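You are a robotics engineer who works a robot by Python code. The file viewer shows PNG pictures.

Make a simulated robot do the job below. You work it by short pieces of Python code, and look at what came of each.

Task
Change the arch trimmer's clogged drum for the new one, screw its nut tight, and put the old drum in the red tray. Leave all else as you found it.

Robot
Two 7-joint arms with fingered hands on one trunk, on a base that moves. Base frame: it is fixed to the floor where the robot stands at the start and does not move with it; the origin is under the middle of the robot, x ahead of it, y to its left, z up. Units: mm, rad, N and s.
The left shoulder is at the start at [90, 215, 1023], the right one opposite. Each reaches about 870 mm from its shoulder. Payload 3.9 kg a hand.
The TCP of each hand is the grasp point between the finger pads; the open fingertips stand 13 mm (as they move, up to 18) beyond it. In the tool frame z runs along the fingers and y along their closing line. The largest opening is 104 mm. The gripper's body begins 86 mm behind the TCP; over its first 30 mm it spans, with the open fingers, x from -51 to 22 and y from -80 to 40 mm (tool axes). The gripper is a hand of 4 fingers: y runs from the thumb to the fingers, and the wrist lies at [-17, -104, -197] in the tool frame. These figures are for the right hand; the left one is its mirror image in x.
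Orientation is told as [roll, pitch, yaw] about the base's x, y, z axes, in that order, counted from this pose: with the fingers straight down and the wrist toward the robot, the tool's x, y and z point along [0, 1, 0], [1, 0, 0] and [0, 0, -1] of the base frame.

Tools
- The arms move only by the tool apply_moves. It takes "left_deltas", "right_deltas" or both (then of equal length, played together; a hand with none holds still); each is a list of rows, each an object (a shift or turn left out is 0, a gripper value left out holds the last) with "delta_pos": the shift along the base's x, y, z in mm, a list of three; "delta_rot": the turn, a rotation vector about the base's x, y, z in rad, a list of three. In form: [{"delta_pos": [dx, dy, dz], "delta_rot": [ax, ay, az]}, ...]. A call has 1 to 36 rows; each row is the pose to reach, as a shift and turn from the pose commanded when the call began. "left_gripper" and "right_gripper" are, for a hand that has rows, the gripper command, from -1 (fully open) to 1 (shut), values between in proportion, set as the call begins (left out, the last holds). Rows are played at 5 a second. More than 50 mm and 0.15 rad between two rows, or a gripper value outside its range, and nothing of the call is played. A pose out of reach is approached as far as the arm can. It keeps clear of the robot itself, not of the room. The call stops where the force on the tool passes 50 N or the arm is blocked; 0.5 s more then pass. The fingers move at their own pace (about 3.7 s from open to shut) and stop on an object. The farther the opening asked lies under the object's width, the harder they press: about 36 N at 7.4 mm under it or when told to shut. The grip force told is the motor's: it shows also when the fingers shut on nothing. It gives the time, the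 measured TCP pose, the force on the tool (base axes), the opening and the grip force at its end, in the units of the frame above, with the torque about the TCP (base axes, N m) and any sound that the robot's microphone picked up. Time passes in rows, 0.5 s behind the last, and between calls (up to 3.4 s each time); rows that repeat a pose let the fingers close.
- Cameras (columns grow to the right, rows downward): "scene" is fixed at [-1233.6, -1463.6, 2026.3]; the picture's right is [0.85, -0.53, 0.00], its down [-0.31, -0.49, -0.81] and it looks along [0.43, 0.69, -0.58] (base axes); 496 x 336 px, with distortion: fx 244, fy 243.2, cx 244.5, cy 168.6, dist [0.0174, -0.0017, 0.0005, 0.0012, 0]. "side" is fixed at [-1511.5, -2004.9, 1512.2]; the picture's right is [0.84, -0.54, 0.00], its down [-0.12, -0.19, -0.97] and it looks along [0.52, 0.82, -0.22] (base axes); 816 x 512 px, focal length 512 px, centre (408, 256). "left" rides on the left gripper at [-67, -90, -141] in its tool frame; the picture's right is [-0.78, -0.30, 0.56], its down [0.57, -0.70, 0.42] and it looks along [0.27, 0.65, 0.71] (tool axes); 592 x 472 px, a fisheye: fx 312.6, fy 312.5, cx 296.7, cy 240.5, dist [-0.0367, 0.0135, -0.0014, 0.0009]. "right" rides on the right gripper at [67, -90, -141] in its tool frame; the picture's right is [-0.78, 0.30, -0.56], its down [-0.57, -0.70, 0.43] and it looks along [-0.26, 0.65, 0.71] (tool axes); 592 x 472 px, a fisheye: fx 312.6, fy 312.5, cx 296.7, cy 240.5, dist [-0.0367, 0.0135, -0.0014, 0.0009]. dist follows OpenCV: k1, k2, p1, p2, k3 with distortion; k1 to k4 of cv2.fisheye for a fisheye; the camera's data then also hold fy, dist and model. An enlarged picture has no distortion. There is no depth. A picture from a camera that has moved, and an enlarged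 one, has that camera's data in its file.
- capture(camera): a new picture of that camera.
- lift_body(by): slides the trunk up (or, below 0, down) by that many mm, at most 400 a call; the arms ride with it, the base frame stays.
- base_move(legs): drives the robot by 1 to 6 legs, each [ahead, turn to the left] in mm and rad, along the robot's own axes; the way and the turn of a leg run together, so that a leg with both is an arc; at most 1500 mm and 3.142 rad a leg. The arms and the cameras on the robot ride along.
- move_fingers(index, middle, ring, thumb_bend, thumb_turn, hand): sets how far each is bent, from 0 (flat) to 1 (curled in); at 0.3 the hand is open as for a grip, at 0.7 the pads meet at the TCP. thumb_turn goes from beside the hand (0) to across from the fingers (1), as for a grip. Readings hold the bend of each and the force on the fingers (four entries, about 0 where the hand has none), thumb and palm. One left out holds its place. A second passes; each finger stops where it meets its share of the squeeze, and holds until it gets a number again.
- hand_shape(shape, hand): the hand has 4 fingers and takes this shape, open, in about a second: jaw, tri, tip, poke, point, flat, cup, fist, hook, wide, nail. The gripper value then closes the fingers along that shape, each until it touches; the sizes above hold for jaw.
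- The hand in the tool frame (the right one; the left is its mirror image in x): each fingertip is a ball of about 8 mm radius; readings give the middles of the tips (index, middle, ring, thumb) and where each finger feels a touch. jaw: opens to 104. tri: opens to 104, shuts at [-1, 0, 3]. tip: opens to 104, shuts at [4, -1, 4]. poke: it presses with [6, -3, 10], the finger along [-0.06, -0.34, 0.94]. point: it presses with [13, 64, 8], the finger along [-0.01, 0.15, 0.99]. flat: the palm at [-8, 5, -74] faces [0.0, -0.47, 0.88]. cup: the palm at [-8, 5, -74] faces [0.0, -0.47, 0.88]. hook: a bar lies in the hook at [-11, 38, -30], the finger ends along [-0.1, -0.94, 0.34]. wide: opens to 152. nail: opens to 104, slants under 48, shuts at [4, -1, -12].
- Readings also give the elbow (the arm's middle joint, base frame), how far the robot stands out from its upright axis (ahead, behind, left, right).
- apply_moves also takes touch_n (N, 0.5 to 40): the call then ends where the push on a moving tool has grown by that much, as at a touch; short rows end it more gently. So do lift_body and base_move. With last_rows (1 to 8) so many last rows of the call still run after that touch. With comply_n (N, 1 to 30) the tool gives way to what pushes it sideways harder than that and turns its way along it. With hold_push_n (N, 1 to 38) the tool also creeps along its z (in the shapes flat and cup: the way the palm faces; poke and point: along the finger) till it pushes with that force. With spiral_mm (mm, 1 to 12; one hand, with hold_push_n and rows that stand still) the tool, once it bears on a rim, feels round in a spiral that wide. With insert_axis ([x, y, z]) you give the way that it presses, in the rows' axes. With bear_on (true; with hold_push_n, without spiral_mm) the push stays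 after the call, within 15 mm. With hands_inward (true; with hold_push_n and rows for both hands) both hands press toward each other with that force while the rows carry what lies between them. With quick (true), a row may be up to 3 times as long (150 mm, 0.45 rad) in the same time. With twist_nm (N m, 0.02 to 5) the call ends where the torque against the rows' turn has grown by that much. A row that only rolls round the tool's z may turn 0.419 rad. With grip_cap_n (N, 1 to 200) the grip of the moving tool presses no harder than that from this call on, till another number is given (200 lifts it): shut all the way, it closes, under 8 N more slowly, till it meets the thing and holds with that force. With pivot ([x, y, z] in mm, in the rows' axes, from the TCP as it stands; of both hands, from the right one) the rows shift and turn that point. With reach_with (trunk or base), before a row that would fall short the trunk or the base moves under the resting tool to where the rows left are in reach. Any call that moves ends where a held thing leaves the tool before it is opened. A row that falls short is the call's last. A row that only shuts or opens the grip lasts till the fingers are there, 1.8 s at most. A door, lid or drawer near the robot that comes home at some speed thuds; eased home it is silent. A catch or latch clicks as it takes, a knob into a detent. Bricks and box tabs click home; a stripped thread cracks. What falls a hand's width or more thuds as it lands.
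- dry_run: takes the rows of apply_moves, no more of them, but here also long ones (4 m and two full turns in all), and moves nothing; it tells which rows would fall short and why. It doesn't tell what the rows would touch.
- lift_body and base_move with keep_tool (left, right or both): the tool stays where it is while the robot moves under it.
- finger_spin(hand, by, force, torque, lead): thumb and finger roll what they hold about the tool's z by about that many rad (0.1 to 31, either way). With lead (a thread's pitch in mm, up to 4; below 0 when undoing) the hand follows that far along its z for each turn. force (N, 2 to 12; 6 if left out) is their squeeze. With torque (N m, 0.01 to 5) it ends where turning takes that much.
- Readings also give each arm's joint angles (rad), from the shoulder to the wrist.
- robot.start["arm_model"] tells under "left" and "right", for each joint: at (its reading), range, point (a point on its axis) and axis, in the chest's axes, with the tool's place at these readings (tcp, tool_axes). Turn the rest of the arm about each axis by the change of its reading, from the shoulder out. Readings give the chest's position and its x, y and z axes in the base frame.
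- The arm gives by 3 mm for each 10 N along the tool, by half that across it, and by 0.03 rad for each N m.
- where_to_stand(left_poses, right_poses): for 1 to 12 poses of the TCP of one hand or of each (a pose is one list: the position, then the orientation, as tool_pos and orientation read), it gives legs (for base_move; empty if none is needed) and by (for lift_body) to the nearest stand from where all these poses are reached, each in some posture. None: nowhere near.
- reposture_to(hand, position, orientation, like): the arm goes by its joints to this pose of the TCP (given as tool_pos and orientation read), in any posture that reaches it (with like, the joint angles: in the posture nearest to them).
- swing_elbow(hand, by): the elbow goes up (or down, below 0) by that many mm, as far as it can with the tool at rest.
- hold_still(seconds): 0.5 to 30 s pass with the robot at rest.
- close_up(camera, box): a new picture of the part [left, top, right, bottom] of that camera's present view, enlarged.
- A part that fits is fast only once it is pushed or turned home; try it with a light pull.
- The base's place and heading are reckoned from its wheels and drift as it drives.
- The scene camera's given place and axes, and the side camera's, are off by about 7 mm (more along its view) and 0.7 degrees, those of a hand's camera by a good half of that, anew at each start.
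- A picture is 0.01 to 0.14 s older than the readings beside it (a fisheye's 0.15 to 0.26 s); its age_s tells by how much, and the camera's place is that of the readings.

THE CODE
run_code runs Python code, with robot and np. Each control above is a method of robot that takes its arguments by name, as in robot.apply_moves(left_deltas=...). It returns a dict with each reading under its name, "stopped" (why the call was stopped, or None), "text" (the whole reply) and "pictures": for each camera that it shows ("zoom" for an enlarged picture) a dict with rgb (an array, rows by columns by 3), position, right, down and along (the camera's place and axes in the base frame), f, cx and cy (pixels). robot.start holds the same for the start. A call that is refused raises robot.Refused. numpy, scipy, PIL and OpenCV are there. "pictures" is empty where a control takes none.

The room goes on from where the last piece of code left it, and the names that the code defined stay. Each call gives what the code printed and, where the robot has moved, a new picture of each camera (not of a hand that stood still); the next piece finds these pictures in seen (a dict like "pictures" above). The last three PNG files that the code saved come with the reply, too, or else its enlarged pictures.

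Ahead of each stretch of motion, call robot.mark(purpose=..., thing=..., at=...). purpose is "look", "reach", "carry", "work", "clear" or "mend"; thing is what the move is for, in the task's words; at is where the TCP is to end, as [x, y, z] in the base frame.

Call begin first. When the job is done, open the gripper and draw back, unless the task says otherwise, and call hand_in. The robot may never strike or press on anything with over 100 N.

Request:
begin()

```text
The code runs in /workdir/runs/start0.
time: 0.0
left_tool_pos: [606.0, 26.8, 1066.3]
left_orientation: [-0.002, -0.001, 0.0]
left_force: [-0.1, -0.1, 0.7]
left_wrist_torque: [-0.02, 0.02, 0.0]
left_grip_width: 103.9
left_finger_force: 0.0
left_shape: jaw
left_bend: [0.3, 0.3, 0.3, 0.3, 0.98]
left_finger forces: [0.0, 0.1, 0.1, 0.1, 0.0, 0.0]
left_fingertips: [[-11.3, 59.0, 2.6], [11.0, 59.8, 3.6], [35.6, 59.5, 0.4], [-0.5, -60.4, 0.4]]
left_joint angles: [1.859, 0.871, -1.117, 1.306, -1.752, 1.567, -2.309]
left_elbow: [336.0, 318.0, 1145.0]
right_tool_pos: [466.2, -385.9, 1115.8]
right_orientation: [-0.001, 0.0, -0.001]
right_force: [0.0, 0.2, 0.8]
right_wrist_torque: [-0.02, -0.03, -0.02]
right_grip_width: 103.6
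right_finger_force: 0.0
right_shape: jaw
right_bend: [0.3, 0.3, 0.3, 0.3, 0.98]
right_finger forces: [0.1, 0.0, 0.0, 0.1, 0.0, 0.0]
right_fingertips: [[11.5, 58.5, 2.5], [-10.7, 59.5, 3.5], [-35.0, 59.3, 0.0], [0.3, -59.9, 0.0]]
right_joint angles: [0.916, 2.084, -0.278, 1.95, 1.984, -1.401, 0.468]
right_elbow: [61.5, -475.0, 1139.6]
trunk travel left (down, up): [-451.0, 489.0]
robot x, y, heading: [-1.5, 0.7, 0.0]
stands out: [683.0, 237.0, 390.0, 554.0]
chest position: [-1.0, -0.5, 997.0]
chest axes: [[1.0, 0.0, -0.0002], [0.0, 1.0, 0.0001], [0.0002, -0.0001, 1.0]]
at 0 s; pictures: scene, right, left, side
```

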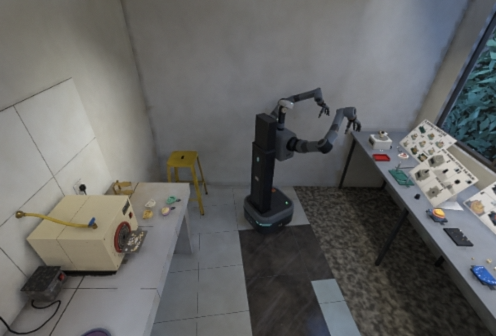

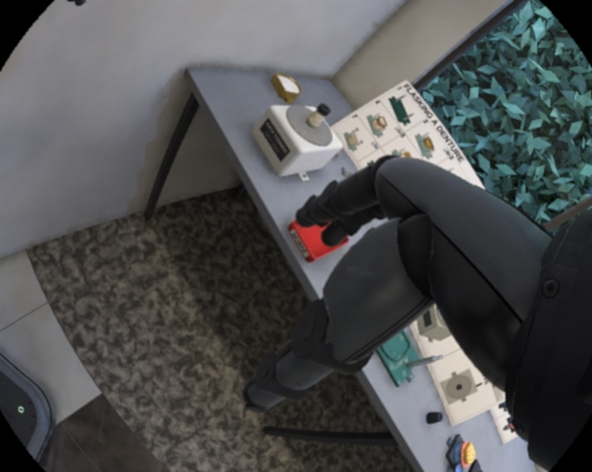

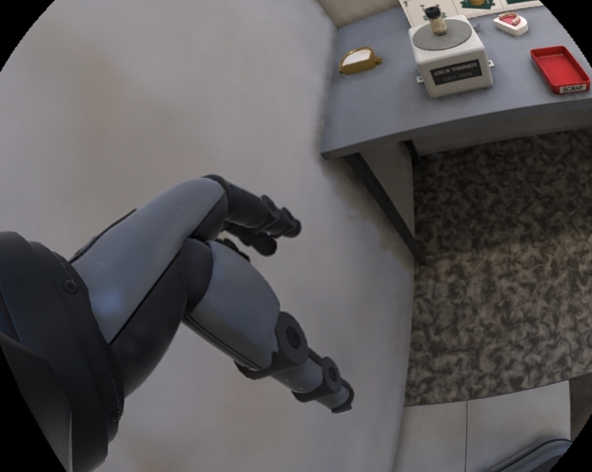

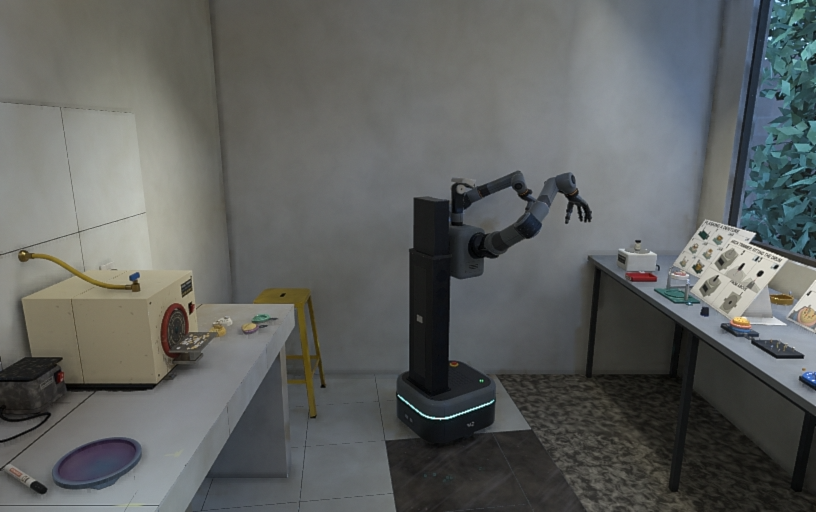

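```python
from PIL import Image
import json
print(robot.start.keys())
print(robot.start['arm_model'])
def save(p,name,scale=1):
    im=Image.fromarray(p['rgb'].astype(np.uint8))
    if scale!=1: im=im.resize((int(im.width*scale),int(im.height*scale)),Image.LANCZOS)
    im.save(name)
def cu(cam,box,name):
    r=robot.close_up(camera=cam,box=box)
    p=r['pictures']['zoom']
    save(p,name)
    return p
z1=cu('side',[600,200,816,380],'a.png')
z2=cu('left',[390,0,592,120],'b.png')
z3=cu('right',[240,60,480,280],'c.png')
for z in (z1,z2,z3):
    print({k:(v if k!='rgb' else v.shape) for k,v in z.items()})
```

```text
dict_keys(['stopped', 'text', 'time', 'left_tool_pos', 'left_orientation', 'left_force', 'left_wrist_torque', 'left_grip_width', 'left_finger_force', 'left_shape', 'left_bend', 'left_finger forces', 'left_fingertips', 'left_joint angles', 'left_elbow', 'right_tool_pos', 'right_orientation', 'right_force', 'right_wrist_torque', 'right_grip_width', 'right_finger_force', 'right_shape', 'right_bend', 'right_finger forces', 'right_fingertips', 'right_joint angles', 'right_elbow', 'trunk travel left (down, up)', 'robot x, y, heading', 'stands out', 'chest position', 'chest axes', 'pictures', 'arm_model'])
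{'left': {'at': [1.85965, 0.87109, -1.11684, 1.30603, -1.75179, 1.56661, -2.30855], 'range': [[-1.15192, 2.96706], [-0.40143, 2.56563], [-2.56563, 2.56563], [0.03491, 2.51327], [-2.86234, 2.86234], [-2.00713, 2.00713], [-3.00197, 3.00197]], 'point': [[69.8, 153.6, 0.1], [89.5, 215.4, 25.3], [159.5, 254.0, 59.0], [332.8, 317.8, 147.0], [412.3, 256.8, 199.5], [501.0, 43.9, 265.1], [534.1, 44.0, 221.2]], 'axis': [[0.0, -0.9554, -0.2954], [-0.285, -0.2832, 0.9157], [-0.8064, -0.4457, -0.3888], [0.4834, -0.118, -0.8674], [-0.5398, 0.7399, -0.4015], [0.5909, 0.6727, 0.4453], [-0.6018, 0.0, 0.7987]], 'slides': [False, False, False, False, False, False, False], 'tcp': [605.4, 27.2, 68.6], 'tool_axes': [[-0.0002, 1.0, -0.0001], [1.0, 0.0002, -0.0001], [-0.0001, -0.0001, -1.0]]}, 'right': {'at': [0.91612, 2.08462, -0.27786, 1.94971, 1.98479, -1.40185, 0.46845], 'range': [[-1.15192, 2.96706], [-0.40143, 2.56563], [-2.56563, 2.56563], [0.03491, 2.51327], [-2.86234, 2.86234], [-2.00713, 2.00713], [-3.00197, 3.00197]], 'point': [[69.8, -153.4, 0.1], [86.1, -220.6, 7.8], [71.5, -298.2, 43.5], [61.2, -475.9, 144.6], [153.0, -450.8, 205.7], [361.4, -402.8, 314.1], [394.6, -402.8, 270.2]], 'axis': [[0.0, -0.9553, 0.2956], [-0.6088, -0.2345, -0.7579], [-0.1684, -0.8953, 0.4123], [-0.5786, 0.4284, 0.6941], [0.8038, 0.4443, 0.3957], [0.3598, -0.8927, 0.2715], [0.6022, -0.0001, -0.7983]], 'slides': [False, False, False, False, False, False, False], 'tcp': [466.0, -386.0, 117.6], 'tool_axes': [[0.0007, 1.0, 0.0005], [1.0, -0.0007, 0.0005], [0.0005, 0.0005, -1.0]]}}
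{'position': array([-1511.5, -2004.9,  1512.2]), 'right': array([ 0.8448, -0.5351,  0.    ]), 'down': array([-0.1203, -0.1899, -0.9744]), 'along': array([ 0.5214,  0.8232, -0.2248]), 'f': 1457.2, 'cx': -344.5, 'cy': 159.3, 'age_s': 0.074, 'rgb': (512, 816, 3)}
{'position': array([ 516.5,  -39.5, 1206.2]), 'right': array([-0.2953, -0.776 , -0.5573]), 'down': array([-0.7011,  0.5722, -0.4255]), 'along': array([ 0.6492,  0.265 , -0.713 ]), 'f': 325.8, 'cx': -106.9, 'cy': 698.5, 'age_s': 0.218, 'rgb': (592, 592, 3)}
{'position': array([ 376.1, -319.2, 1255. ]), 'right': array([ 0.2958, -0.7759,  0.5571]), 'down': array([-0.7019, -0.5722, -0.4242]), 'along': array([ 0.6479, -0.2656, -0.7139]), 'f': 589.4, 'cx': 123.8, 'cy': 483.2, 'age_s': 0.252, 'rgb': (592, 592, 3)}
at 0 s; pictures: a.png, b.png, c.png
```

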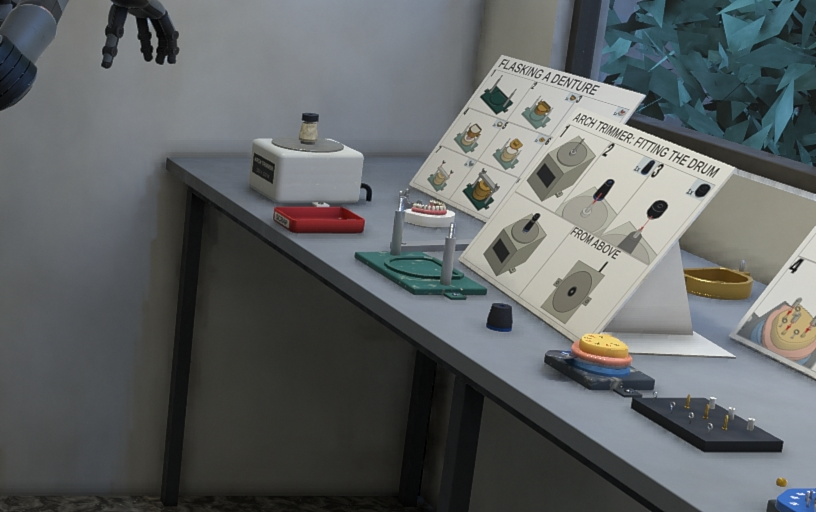

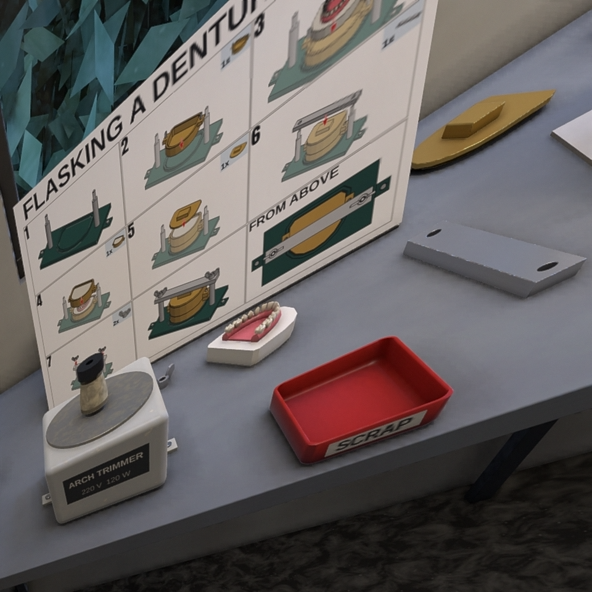

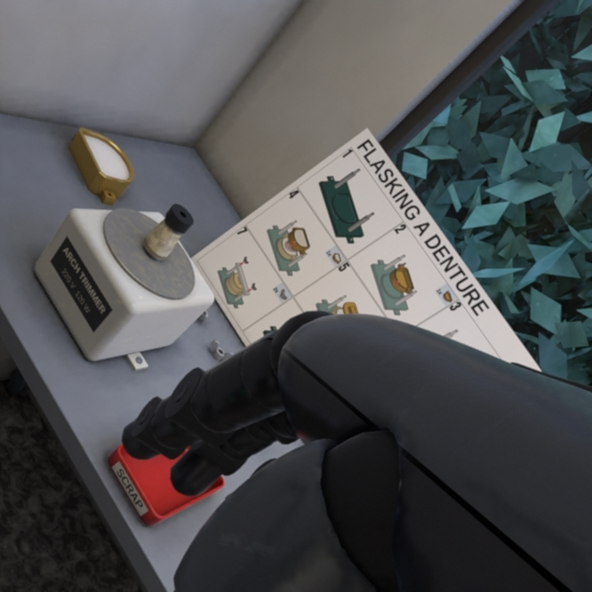

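```python
z4=cu('side',[685,235,795,325],'a.png')
z5=cu('side',[612,232,666,286],'b.png')
z6=cu('side',[690,298,720,325],'c.png')
```

```text
at 0 s; pictures: a.png, b.png, c.png
```

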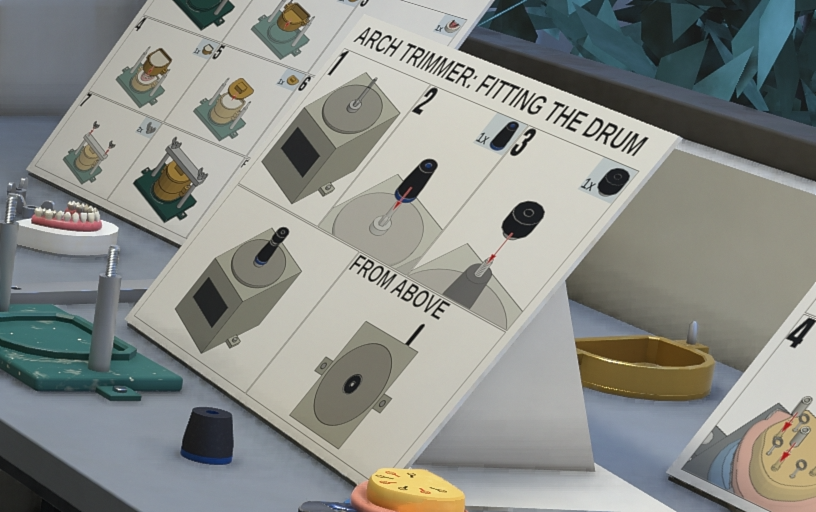

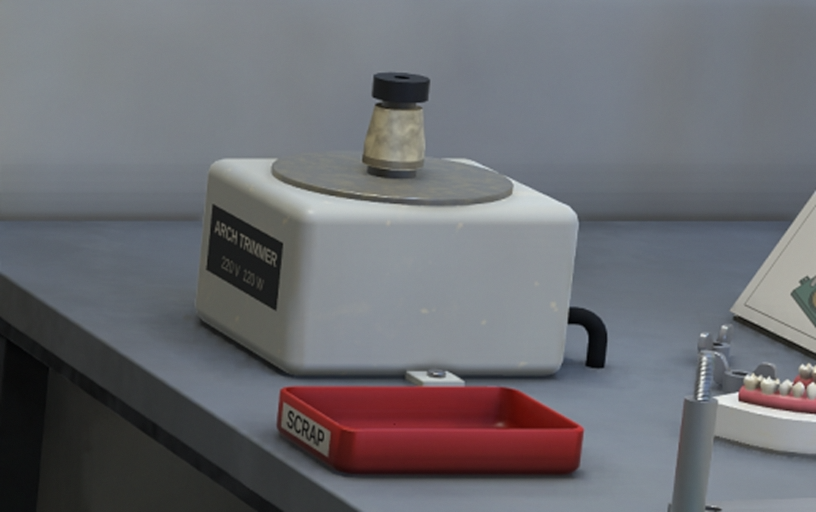

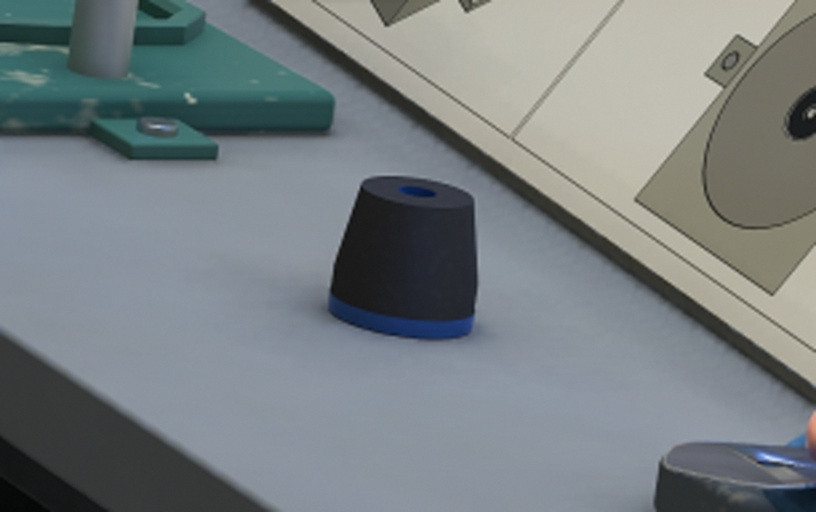

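```python
z7=cu('side',[725,245,785,295],'a.png')
z8=cu('side',[628,236,648,256],'b.png')
z9=cu('scene',[350,110,496,300],'c.png')
```

```text
at 0 s; pictures: a.png, b.png, c.png
```

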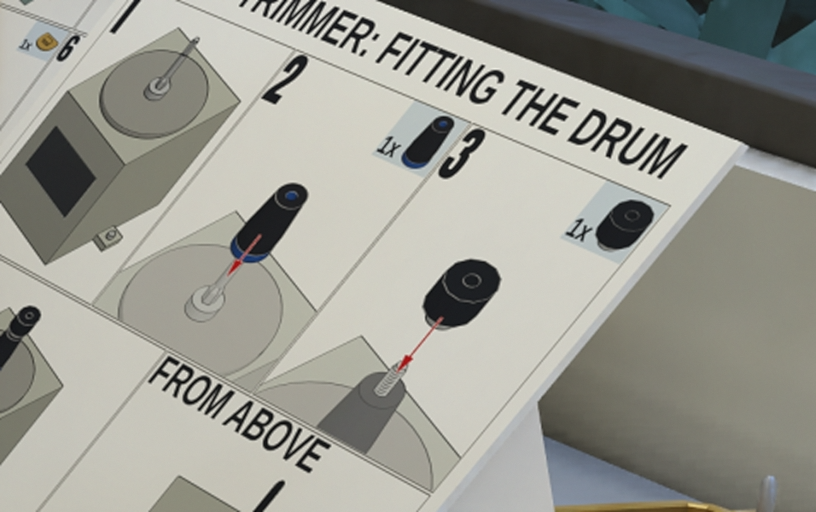

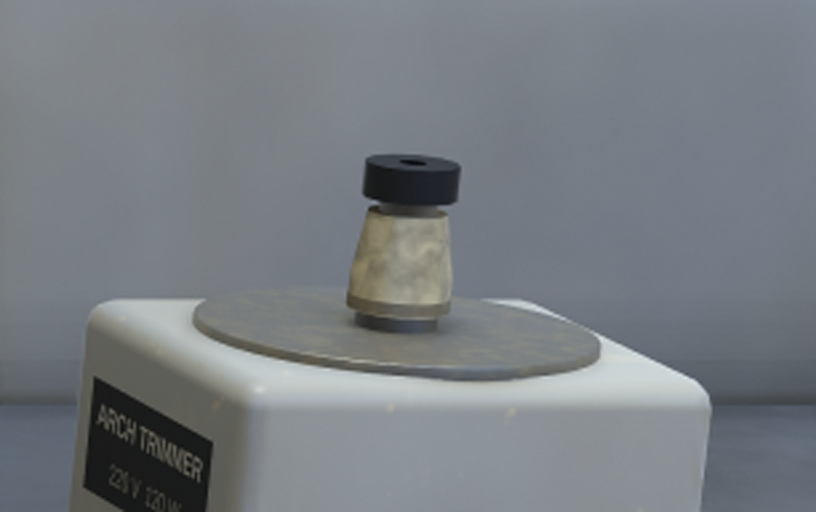

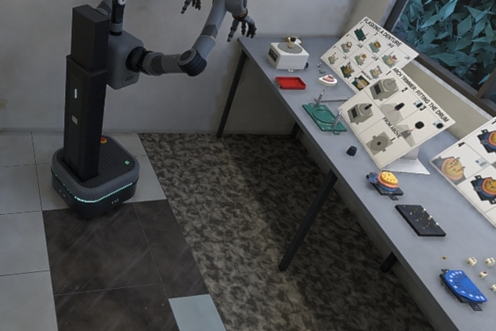

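```python
z10=cu('left',[410,0,460,50],'a.png')
z11=cu('right',[295,95,345,145],'b.png')
z12=cu('right',[410,393,460,443],'c.png')
for z in (z10,z11,z12):
    print({k:(v if k!='rgb' else v.shape) for k,v in z.items()})
print({k:(v if k!='rgb' else v.shape) for k,v in robot.start['pictures']['left'].items()})
```

```text
{'position': array([ 516.5,  -39.5, 1206.2]), 'right': array([-0.2953, -0.776 , -0.5573]), 'down': array([-0.7011,  0.5722, -0.4255]), 'along': array([ 0.6492,  0.265 , -0.713 ]), 'f': 1457.7, 'cx': -605.6, 'cy': 1691.8, 'age_s': 0.218, 'rgb': (592, 592, 3)}
{'position': array([ 376.1, -319.2, 1255. ]), 'right': array([ 0.2958, -0.7759,  0.5571]), 'down': array([-0.7019, -0.5722, -0.4242]), 'along': array([ 0.6479, -0.2656, -0.7139]), 'f': 2208.4, 'cx': 114.8, 'cy': 1210.9, 'age_s': 0.252, 'rgb': (592, 592, 3)}
{'position': array([ 376.1, -319.2, 1255. ]), 'right': array([ 0.2958, -0.7759,  0.5571]), 'down': array([-0.7019, -0.5722, -0.4242]), 'along': array([ 0.6479, -0.2656, -0.7139]), 'f': 1866.3, 'cx': -762.7, 'cy': -1059.1, 'age_s': 0.252, 'rgb': (592, 592, 3)}
{'position': array([ 516.5,  -39.5, 1206.2]), 'right': array([-0.2953, -0.776 , -0.5573]), 'down': array([-0.7011,  0.5722, -0.4255]), 'along': array([ 0.6492,  0.265 , -0.713 ]), 'f': 312.6, 'cx': 296.7, 'cy': 240.5, 'fy': 312.5, 'dist': array([-0.0367,  0.0135, -0.0014,  0.0009]), 'model': 'fisheye', 'age_s': 0.218, 'rgb': (472, 592, 3)}
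at 0 s; pictures: a.png, b.png, c.png
```

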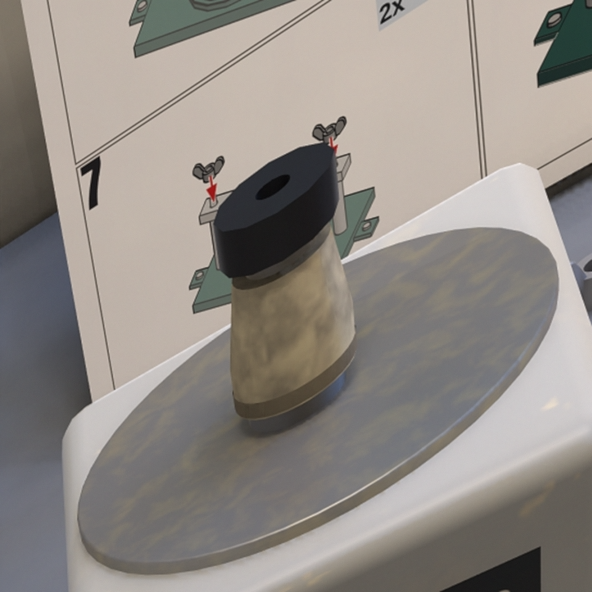

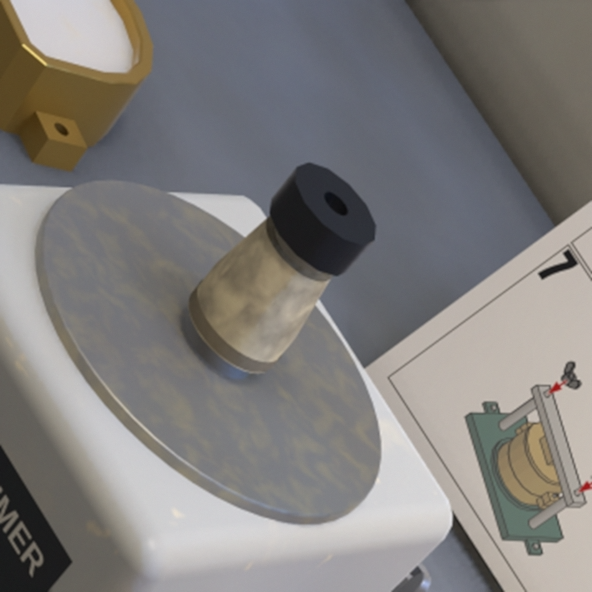

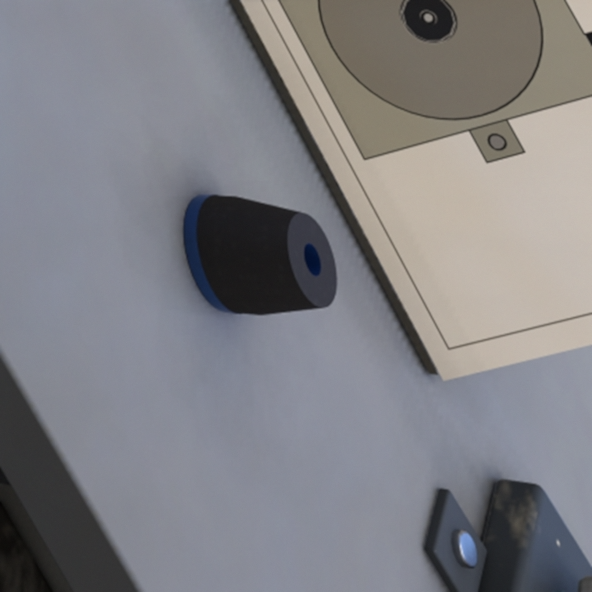

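```python
import cv2
from scipy.spatial.transform import Rotation as Rot
np.set_printoptions(precision=2,suppress=True,linewidth=160)
def ray(p,u,v):
    fy=p.get('fy',p['f'])
    if 'dist' in p:
        K=np.array([[p['f'],0,p['cx']],[0,fy,p['cy']],[0,0,1.]])
        pt=np.array([[[u,v]]],float)
        if p.get('model')=='fisheye': x,y=cv2.fisheye.undistortPoints(pt,K,np.array(p['dist'],float))[0,0]
        else: x,y=cv2.undistortPoints(pt,K,np.array(p['dist'],float))[0,0]
    else:
        x=(u-p['cx'])/p['f']; y=(v-p['cy'])/fy
    d=x*np.array(p['right'])+y*np.array(p['down'])+np.array(p['along'])
    return np.array(p['position'],float),d/np.linalg.norm(d)
def proj(p,X):
    X=np.atleast_2d(np.array(X,float))-p['position']
    c=np.stack([X@p['right'],X@p['down'],X@p['along']],1)
    fy=p.get('fy',p['f'])
    if 'dist' in p:
        K=np.array([[p['f'],0,p['cx']],[0,fy,p['cy']],[0,0,1.]])
        if p.get('model')=='fisheye':
            return cv2.fisheye.projectPoints(c.reshape(-1,1,3),np.zeros(3),np.zeros(3),K,np.array(p['dist'],float))[0].reshape(-1,2)
        return cv2.projectPoints(c.reshape(-1,1,3),np.zeros(3),np.zeros(3),K,np.array(p['dist'],float))[0].reshape(-1,2)
    return np.stack([p['cx']+p['f']*c[:,0]/c[:,2],p['cy']+fy*c[:,1]/c[:,2]],1)
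def tri(obs):
    A=np.zeros((3,3));b=np.zeros(3);R=[]
    for p,u,v in obs:
        o,d=ray(p,u,v);M=np.eye(3)-np.outer(d,d);A+=M;b+=M@o;R.append((o,M))
    X=np.linalg.solve(A,b)
    return X,[round(float(np.linalg.norm(M@(X-o))),1) for o,M in R]
def onz(p,u,v,z):
    o,d=ray(p,u,v);return o+d*(z-o[2])/d[2]
print('nut top',tri([(z10,273,187),(z11,336,203)]),tri([(z10,273,187),(z11,336,203),(z8,412,162)]))
print('new drum top',tri([(z12,312,259),(z6,417,191)]),tri([(z12,312,259),(z6,417,191),(z9,353,148)]))
# tray top corners
print('tray near-left',tri([(z2,272,390),(z3,113,447)]))
print('tab screw',tri([(z2,172,445),(z3,138,361),(z5,437,374)]),tri([(z2,172,445),(z3,138,361)]))
```

```text
nut top (array([1018.06, -371.97,  953.27]), [2.6, 2.6]) (array([1005.02, -367.09,  963.52]), [7.3, 4.0, 7.3])
new drum top (array([ 566.65, -980.59,  843.13]), [1.5, 1.5]) (array([ 563.3 , -988.29,  836.36]), [7.0, 9.4, 12.9])
tray near-left (array([ 829.72, -453.16,  845.29]), [36.6, 36.6])
tab screw (array([ 957.19, -436.84,  811.35]), [6.9, 2.6, 6.5]) (array([ 965.41, -441.  ,  800.57]), [2.8, 2.8])
at 0 s; pictures: none, as the robot has not moved
```

```python
P0=robot.start['pictures']
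def topview(p,z,x0,x1,y0,y1,s):
    # image: up = +x, left = +y
    xs=np.arange(x1,x0,-s);ys=np.arange(y1,y0,-s)
    Y,X=np.meshgrid(ys,xs)
    pts=np.stack([X.ravel(),Y.ravel(),np.full(X.size,z)],1)
    uv=proj(p,pts).astype(np.float32)
    front=((pts-p['position'])@p['along'])>1
    uv[~front]=-10
    return cv2.remap(p['rgb'].astype(np.uint8),uv[:,0].reshape(X.shape),uv[:,1].reshape(X.shape),cv2.INTER_LINEAR)
for z in (795,805):
    print(z,'edge right cam',onz(P0['right'],188,68,z),onz(P0['right'],425,470,z),onz(P0['right'],330,78,z))
    print('edge side',onz(z1,167,158,z),onz(z1,720,510,z))
    print('edge left',onz(P0['left'],322,153,z),onz(P0['left'],590,100,z))
    print('tray', [onz(z2,*q,z+25) for q in [(272,390),(393,336),(453,393),(310,447)]])
ims=[topview(P0[c],800,-300,1500,-1500,500,3) for c in ('right','side')]
Image.fromarray(np.hstack(ims)).save('a.png')
ims=[topview(P0[c],0,-1000,1700,-1800,1200,4.5) for c in ('scene','side')]
Image.fromarray(np.hstack(ims)).save('b.png')
```

```text
795 edge right cam [1058.44  -19.93  795.  ] [  434.71 -1031.62   795.  ] [1629.   -348.12  795.  ]
edge side [1108.52   30.6   795.  ] [  221.1  -1401.23   795.  ]
edge left [1050.88  -17.08  795.  ] [ 744.45 -502.2   795.  ]
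tray [array([ 907.3, -514.8,  820. ]), array([ 860.89, -590.69,  820.  ]), array([ 759.18, -526.94,  820.  ]), array([ 802.38, -451.04,  820.  ])]
805 edge right cam [1043.61  -26.44  805.  ] [  433.43 -1016.14   805.  ] [1601.76 -347.49  805.  ]
edge side [1071.99    2.21  805.  ] [  196.94 -1409.64   805.  ]
edge left [1037.88  -17.63  805.  ] [ 738.91 -490.95  805.  ]
tray [array([ 897.18, -502.49,  830.  ]), array([ 851.97, -576.42,  830.  ]), array([ 752.89, -514.32,  830.  ]), array([ 794.98, -440.38,  830.  ])]
at 0 s; pictures: a.png, b.png
```

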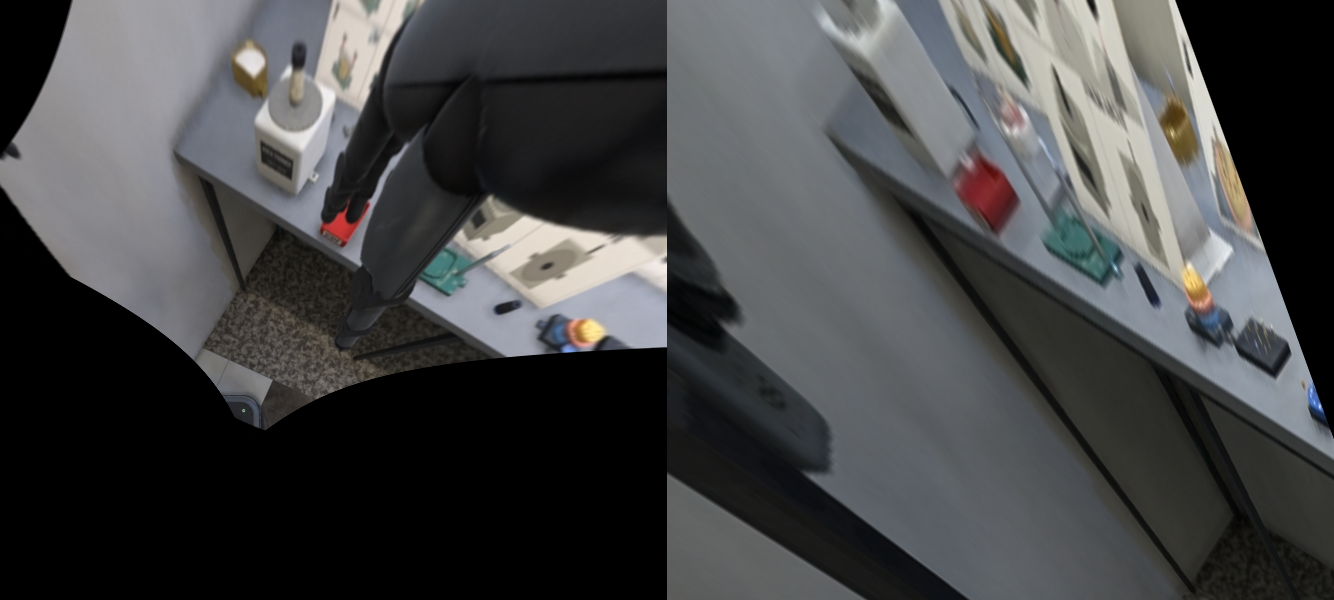

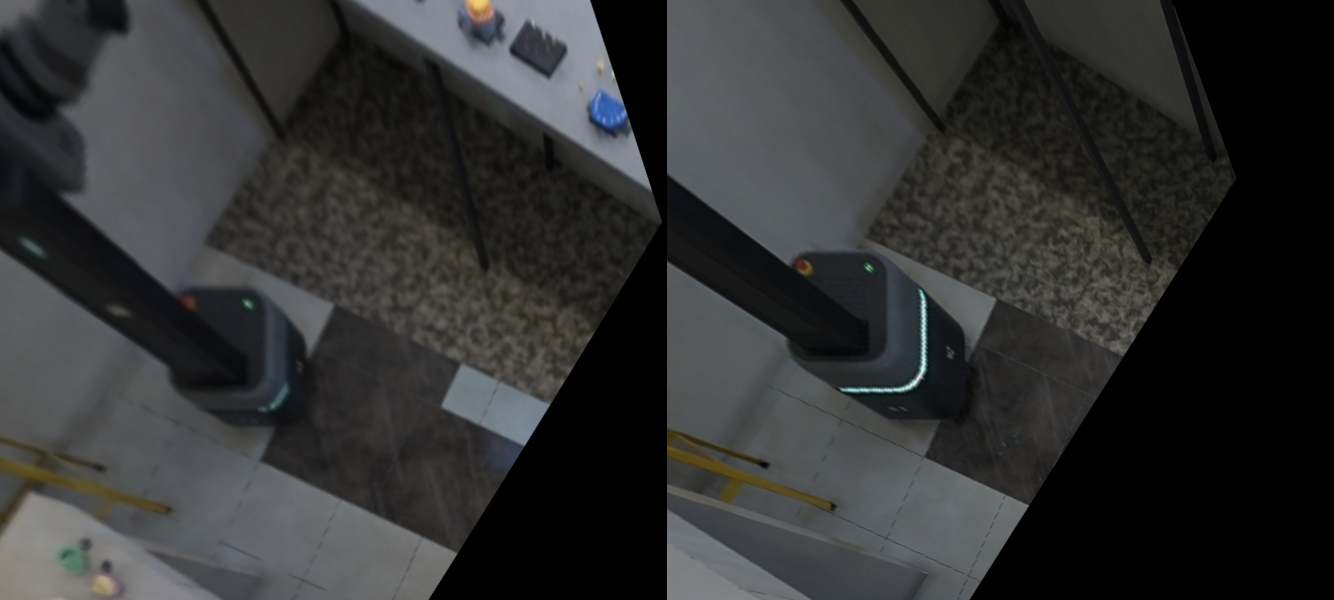

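```python
H=-0.55
N=np.array([np.cos(H),np.sin(H),0]);U=np.array([-np.sin(H),np.cos(H),0]);Z=np.array([0,0,1.])
def nu(X): X=np.array(X,float);return np.array([X@N,X@U,X[2]])
def W(n,u,z): return n*N+u*U+z*Z
# cards
for name,obs in {'arch bl':[(z1,459,261),(z9,339,107)],'arch br':[(z1,578,345),(z9,381,169)],'arch tr':[(z1,738,164),(z9,456,124)],'arch tl':[(z1,581,104),(z9,399,67)],
  'flask bl':[(z1,409,184),(z9,320,58)],'flask tl':[(z1,501,55),(z9,366,17)],'flask tr':[(z1,643,94),(z9,415,52)]}.items():
    X,e=tri(obs);print(name,nu(X),e)
print('arch card br (right cam)',nu(onz(z12,437,375,803)),'other',nu(onz(z12,231,3,803)))
print('flask card base',nu(onz(z2,401,226,800)),nu(onz(z2,160,362,800)))
print('nut',nu([1018,-372,953]),'new',nu([567,-980,840]))
# sizes by silhouette
def circ(c,r,n=72):
    t=np.linspace(0,2*np.pi,n+1);return np.array(c)+np.stack([r*np.cos(t),r*np.sin(t),0*t],1)
def overlay(p,rings,name=None,col=(0,255,0)):
    im=p['rgb'].astype(np.uint8).copy()
    for R in rings:
        uv=proj(p,R)
        cv2.polylines(im,[np.round(uv*16).astype(np.int32)],False,col,1,cv2.LINE_AA,4)
    if name: Image.fromarray(im).save(name)
    return im
ims=[]
for p,uv in ((z10,(273,187)),(z11,(336,203))):
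    c=onz(p,*uv,953.3) 
    o,d=ray(p,*uv); c=o+d*((np.array([1018.06,-371.97,953.27])-o)@d)
    ims.append(overlay(p,[circ(c,15),circ(c,4),circ(c-12*Z,15),circ(c-16*Z,12.5),circ(c-48*Z,16),circ(c-54*Z,62)]))
o,d=ray(z12,312,259);c=o+d*((np.array([566.65,-980.59,843.13])-o)@d)
ims.append(overlay(z12,[circ(c,12.5),circ(c,4.2),circ(c-32*Z,16)]))
Image.fromarray(np.hstack(ims)).save('a.png')
```

```text
arch bl [1093.01 -266.    826.37] [5.4, 5.4]
arch br [1007.47 -700.03  843.64] [5.2, 5.2]
arch tr [1147.54 -732.71 1093.57] [0.8, 0.8]
arch tl [1192.72 -355.71 1100.3 ] [3.5, 3.5]
flask bl [1237.94  180.75  840.65] [0.2, 0.2]
flask tl [1375.59  164.28 1093.14] [3.3, 3.3]
flask tr [1396.65 -189.4  1081.52] [2.9, 2.9]
arch card br (right cam) [1073.56 -652.6   803.  ] other [1085.2 -517.5  803. ]
flask card base [1284.32 -135.38  800.  ] [1277.31  109.16  800.  ]
nut [1062.31  214.96  953.  ] new [ 995.61 -539.11  840.  ]
at 0 s; pictures: a.png
```

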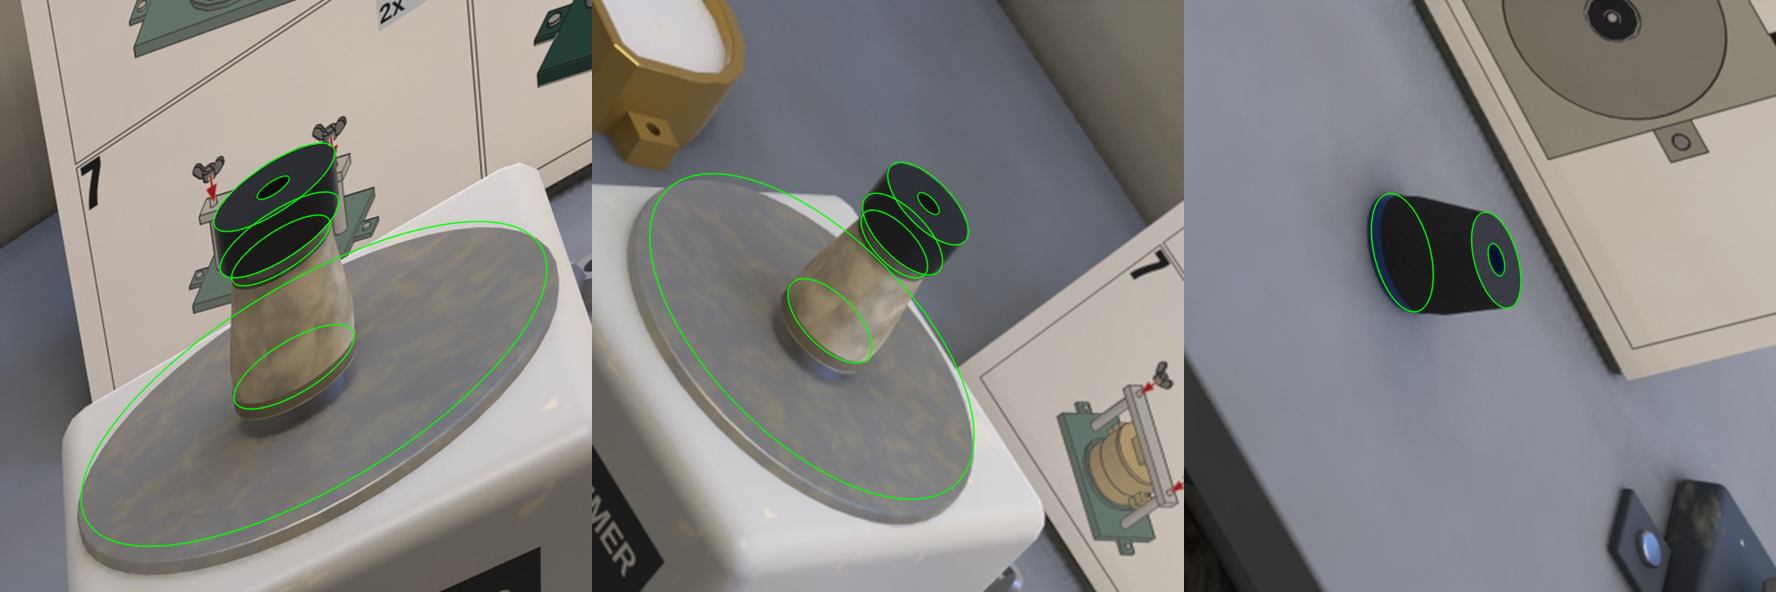

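```python
from scipy.optimize import least_squares
AM=robot.start['arm_model']
R0=np.array([[0,1,0],[1,0,0],[0,0,-1.]]).T
def Rtool(rpy): return Rot.from_euler('xyz',rpy).as_matrix()@R0
def fk(hand,q):
    m=AM[hand];R=np.eye(3);t=np.zeros(3);pts=[]
    for i in range(7):
        a=np.array(m['axis'][i]);p=np.array(m['point'][i])
        pts.append(R@p+t)
        Ri=Rot.from_rotvec(a/np.linalg.norm(a)*(q[i]-m['at'][i])).as_matrix()
        t=R@(p-Ri@p)+t;R=R@Ri
    return R@np.array(m['tcp'])+t,R@np.array(m['tool_axes']).T,np.array(pts)
def ik(hand,pos,R,q0,w=0.3):
    rg=np.array(AM[hand]['range']);mid=rg.mean(1);hw=(rg[:,1]-rg[:,0])/2
    def f(q):
        p,Rq,_=fk(hand,q)
        return np.r_[(p-pos),300*Rot.from_matrix(Rq@R.T).as_rotvec(),w*(q-q0)*3,w*((q-mid)/hw)**5*3]
    s=least_squares(f,np.clip(q0,rg[:,0]+1e-3,rg[:,1]-1e-3),bounds=(rg[:,0],rg[:,1]))
    return s.x,np.linalg.norm(s.fun[:6]),np.min(np.minimum(s.x-rg[:,0],rg[:,1]-s.x))
def trial(bn,bu,cz,hd,hand,wps):
    Rc=Rot.from_euler('z',hd).as_matrix();c=W(bn,bu,cz)
    q=np.array(AM[hand]['at']);p,R,_=fk(hand,q);p=Rc@p+c;yaw=hd
    for name,tp,ty in wps:
        for s in np.linspace(0,1,7)[1:]:
            pp=p+(tp-p)*s;yy=yaw+(ty-yaw)*s
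            q,e,mg=ik(hand,Rc.T@(pp-c),Rc.T@Rtool([0,0,yy]),q)
        p,yaw=tp,ty
        pts=fk(hand,q)[2]@Rc.T+c
        print(' ',hand,name,'err %.1f margin %.2f'%(e,mg),q,'elbow',nu(pts[3]).round())
for bn,bu,cz in [(500,-110,997),(440,-110,997)]:
    print(bn,bu,cz)
    trial(bn,bu,cz,H,'left',[('nut',W(1062,215,947),H),('nut-',W(1062,215,947),H-0.8),('nut+',W(1062,215,947),H+0.8),('park',W(950,330,1030),H)])
    trial(bn,bu,cz,H,'right',[('old',W(1062,215,915),H+0.9),('tray',W(976,-5,825),H+0.7),('new',W(996,-539,820),H+0.3),('fit',W(1062,215,965),H+0.9)])
print(robot.where_to_stand(left_poses=[[1018,-372,947,0,0,H]],right_poses=[[1018,-372,915,0,0,H+0.9],[567,-980,820,0,0,H],[830,-515,825,0,0,H+0.7]])['text'])
```

```text
500 -110 997
  left nut err 0.0 margin 0.25 [ 1.49  1.76 -1.26  1.76 -1.48  1.1  -2.75] elbow [ 651.  378. 1103.]
  left nut- err 145.6 margin 0.00 [ 0.85  1.56 -0.47  1.87 -1.56  1.22 -3.  ] elbow [ 680.  384. 1039.]
  left nut+ err 0.0 margin 0.26 [ 1.23  1.48 -0.79  1.76 -1.99  1.74 -1.88] elbow [ 719.  363. 1064.]
  left park err 20.8 margin 0.00 [ 2.73  2.22 -2.17  1.8  -1.56  1.5  -3.  ] elbow [ 563.  392. 1044.]
  right old err 289.0 margin 0.00 [-1.15  2.57  1.47  2.26  1.21 -0.43  1.03] elbow [ 742. -499. 1147.]
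  right tray err 99.0 margin 0.00 [-1.15  2.57  1.27  2.35  1.07 -0.59  1.23] elbow [ 744. -502. 1142.]
  right new err 0.0 margin 0.45 [-0.59  1.64  0.56  2.07  1.61 -0.87  0.08] elbow [ 550. -621. 1030.]
  right fit err 283.9 margin 0.00 [-1.11  2.57  1.53  2.23  1.33 -0.47  0.97] elbow [ 739. -497. 1155.]
440 -110 997
  left nut err 0.0 margin 0.20 [ 1.49  1.56 -1.25  1.52 -1.52  1.12 -2.81] elbow [ 645.  363. 1094.]
  left nut- err 157.1 margin 0.00 [ 1.29  1.56 -1.02  1.76 -1.56  1.03 -3.  ] elbow [ 641.  370. 1075.]
  left nut+ err 0.0 margin 0.38 [ 1.48  1.36 -1.09  1.51 -1.98  1.63 -1.93] elbow [ 695.  337. 1085.]
  left park err 22.5 margin 0.00 [ 2.97  2.04 -2.55  1.63 -1.5   1.34 -3.  ] elbow [ 532.  387. 1087.]
  right old err 313.0 margin 0.00 [-1.15  2.57  1.44  2.19  1.23 -0.4   0.97] elbow [ 683. -500. 1146.]
  right tray err 121.3 margin 0.00 [-1.15  2.57  1.25  2.25  1.12 -0.52  1.13] elbow [ 684. -502. 1141.]
  right new err 0.0 margin 0.43 [-0.72  2.08  0.51  1.82  2.   -0.58 -0.05] elbow [ 565. -587. 1122.]
  right fit err 307.9 margin 0.00 [-1.15  2.57  1.52  2.17  1.32 -0.44  0.91] elbow [ 682. -499. 1148.]
legs: [[0.0, -0.464], [503.1, 0.0], [0.0, 0.464]]
by: 0.0
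at 0 s; pictures: scene, side
```

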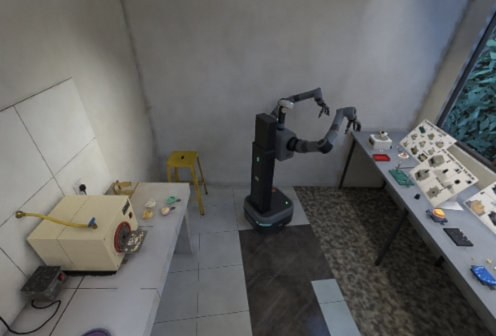

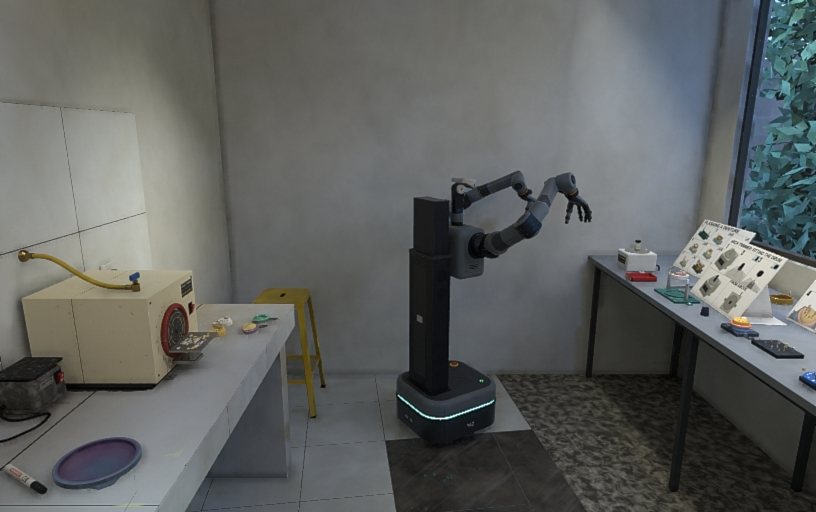

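```python
st=robot.start
def dry(bn,bu,dz,hd,hand,wps):
    Rc=Rot.from_euler('z',hd).as_matrix();c=W(bn,bu,dz)
    p0=np.array(st[hand+'_tool_pos']);rows=[]
    for name,tp,ty in wps:
        rows.append({'delta_pos':list(Rc.T@(tp-c)-p0),'delta_rot':[0,0,ty-hd]})
    r=robot.dry_run(**{hand+'_deltas':rows});print(hand,r['text'][:700])
for bn,bu,dz,hd in [(500,-110,0,H),(500,-60,0,H+0.2),(500,-60,80,H+0.2)]:
    print(bn,bu,dz,hd)
    dry(bn,bu,dz,hd,'left',[('nut',W(1062,215,947),H+0.2),('nut-',W(1062,215,947),H-0.3),('nut+',W(1062,215,947),H+0.8),('park',W(950,330,1030),H+0.3)])
    dry(bn,bu,dz,hd,'right',[('old',W(1062,215,915),H+0.9),('tray',W(976,-5,825),H+0.7),('new',W(996,-539,820),H+0.3),('fit',W(1062,215,965),H+0.9)])
def trial2(bn,bu,cz,hd,hand,wps,q):
    Rc=Rot.from_euler('z',hd).as_matrix();c=W(bn,bu,cz);q=np.array(q,float)
    for name,tp,ty in wps:
        q,e,mg=ik(hand,Rc.T@(tp-c),Rc.T@Rtool([0,0,ty]),q)
        pts=fk(hand,q)[2]@Rc.T+c
        print(' ',hand,name,'err %.1f margin %.2f'%(e,mg),q,'elbow',nu(pts[3]).round())
for bn,bu,cz,hd in [(500,-110,997,H),(500,-60,997,H+0.2),(500,-60,1077,H+0.2)]:
    print(bn,bu,cz,hd)
    trial2(bn,bu,cz,hd,'left',[('nut',W(1062,215,947),H+.2),('nut-',W(1062,215,947),H-0.3),('nut+',W(1062,215,947),H+0.8),('park',W(950,330,1030),H+.3)],AM['left']['at'])
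    trial2(bn,bu,cz,hd,'right',[('old',W(1062,215,915),H+0.9),('tray',W(976,-5,825),H+0.7),('new',W(996,-539,820),H+0.3),('fit',W(1062,215,965),H+0.9)],[1.5,1,-1,1.3,1.75,-1.5,0.6])
```

```text
500 -110 0 -0.55
left left hand would fall short: row 2 (row 2: joint 7 at its end (1 is at the shoulder); short by 0.0 mm and 0.122 rad; another posture of the arm reaches the last pose; with reach_with the robot looks for a place from which the rows are in reach)
left fingertips at the last pose, as now bent (base frame): [[510.0, 446.0, 1027.0], [504.0, 468.0, 1026.0], [497.0, 491.0, 1030.0], [392.0, 422.0, 1029.0]]
right right hand would fall short: row 4 (row 4: the arm would meet the other arm; short by 31.0 mm and 0.017 rad; the last pose is in reach with the trunk moved by 50.0 mm; with reach_with the robot looks for a place from which the rows are in reach)
right fingertips at the last pose, as now bent (base frame): [[589.0, 378.0, 962.0], [608.0, 365.0, 961.0], [626.0, 349.0, 965.0], [525.0, 278.0, 963.0]]
500 -60 0 -0.35000000000000003
left every row is in reach
left fingertips at the last pose, as now bent (base frame): [[578.0, 287.0, 1027.0], [577.0, 310.0, 1026.0], [574.0, 334.0, 1030.0], [458.0, 287.0, 1029.0]]
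right right hand would fall short: row 1, 2, 4 (row 1: the arm would meet the other arm; short by 176.0 mm and 0.209 rad; the last pose is in reach with the trunk moved by 50.0 mm; with reach_with the robot looks for a place from which the rows are in reach)
right fingertips at the last pose, as now bent (base frame): [[643.0, 205.0, 962.0], [658.0, 188.0, 961.0], [673.0, 169.0, 965.0], [559.0, 119.0, 963.0]]
500 -60 80 -0.35000000000000003
left every row is in reach
left fingertips at the last pose, as now bent (base frame): [[578.0, 287.0, 947.0], [577.0, 310.0, 946.0], [574.0, 334.0, 950.0], [458.0, 287.0, 949.0]]
right right hand would fall short: row 1, 2, 4 (row 1: the arm would meet the other arm; short by 120.0 mm and 0.14 rad; the last pose is in reach with the trunk moved by 50.0 mm; with reach_with the robot looks for a place from which the rows are in reach)
right fingertips at the last pose, as now bent (base frame): [[643.0, 205.0, 882.0], [658.0, 188.0, 881.0], [673.0, 169.0, 885.0], [559.0, 119.0, 883.0]]
500 -110 997 -0.55
  left nut err 0.0 margin 0.53 [ 1.54  1.73 -1.27  1.79 -1.62  1.2  -2.48] elbow [ 658.  375. 1106.]
  left nut- err 25.4 margin 0.00 [ 0.73  1.55 -0.33  1.71 -1.56  1.28 -3.  ] elbow [ 671.  387. 1029.]
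  left nut+ err 0.0 margin 0.22 [ 1.14  1.44 -0.66  1.76 -2.04  1.79 -1.9 ] elbow [ 724.  363. 1049.]
  left park err 0.0 margin 0.23 [ 1.42  2.2  -1.08  1.83 -1.34  1.29 -2.78] elbow [ 525.  371. 1120.]
  right old err 0.0 margin 0.36 [ 1.87 -0.04 -1.24  0.9   1.45 -1.05  0.48] elbow [ 839. -183. 1068.]
  right tray err 0.0 margin 0.37 [ 1.4   0.74 -1.29  2.15  0.95 -1.19  1.1 ] elbow [ 861. -434. 1005.]
  right new err 0.0 margin 0.42 [ 0.    0.94  0.39  2.09  1.15 -1.52 -0.04] elbow [ 599. -574.  836.]
  right fit err 0.0 margin 0.16 [ 1.78 -0.24 -0.66  0.71  0.95 -1.32  0.31] elbow [ 818. -146. 1041.]
500 -60 997 -0.35000000000000003
  left nut err 0.0 margin 0.64 [ 1.58  1.28 -1.18  1.66 -1.74  1.3  -2.36] elbow [ 685.  413. 1095.]
  left nut- err 2.2 margin 0.00 [ 1.3   1.25 -0.88  1.57 -1.56  1.23 -3.  ] elbow [ 683.  426. 1047.]
  left nut+ err 0.0 margin 0.31 [ 1.63  1.1  -1.17  1.59 -1.95  1.7  -1.77] elbow [ 728.  382. 1098.]
  left park err 0.0 margin 0.44 [ 1.57  1.76 -1.06  1.82 -1.5   1.39 -2.56] elbow [ 549.  444. 1115.]
  right old err 0.0 margin 0.85 [ 1.63  0.48 -1.2   1.5   1.26 -1.16  0.72] elbow [ 917. -212. 1052.]
  right tray err 0.0 margin 0.09 [ 1.16  1.19 -1.14  2.43  0.94 -1.2   1.1 ] elbow [ 862. -434. 1003.]
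  right new err 0.0 margin 0.39 [-0.24  0.85  0.82  2.02  1.2  -1.62 -0.24] elbow [ 619. -499.  824.]
  right fit err 0.0 margin 0.34 [ 1.33 -0.01 -0.47  1.33  0.62 -1.67  0.36] elbow [ 878. -119.  944.]
500 -60 1077 -0.35000000000000003
  left nut err 0.0 margin 0.73 [ 1.48  1.27 -1.25  1.73 -1.85  1.16 -2.27] elbow [ 685.  419. 1153.]
  left nut- err 0.0 margin 0.01 [ 1.31  1.31 -1.14  1.64 -1.54  0.98 -2.99] elbow [ 670.  432. 1128.]
  left nut+ err 0.0 margin 0.45 [ 1.58  1.1  -1.31  1.66 -1.99  1.55 -1.65] elbow [ 728.  387. 1162.]
  left park err 0.0 margin 0.52 [ 1.56  1.83 -1.26  1.96 -1.56  1.18 -2.49] elbow [ 531.  446. 1190.]
  right old err 0.0 margin 0.86 [ 1.49  0.45 -1.26  1.53  1.11 -1.07  0.77] elbow [ 920. -217. 1087.]
  right tray err 0.0 margin 0.15 [ 1.    1.12 -1.27  2.37  0.67 -1.12  1.13] elbow [ 857. -432. 1038.]
  right new err 0.0 margin 0.52 [-0.37  0.8   0.7   1.99  1.16 -1.39 -0.3 ] elbow [ 583. -492.  898.]
  right fit err 0.0 margin 0.36 [ 1.13 -0.04 -0.53  1.4   0.51 -1.59  0.34] elbow [ 862. -129.  969.]
at 0 s; pictures: scene, side
```

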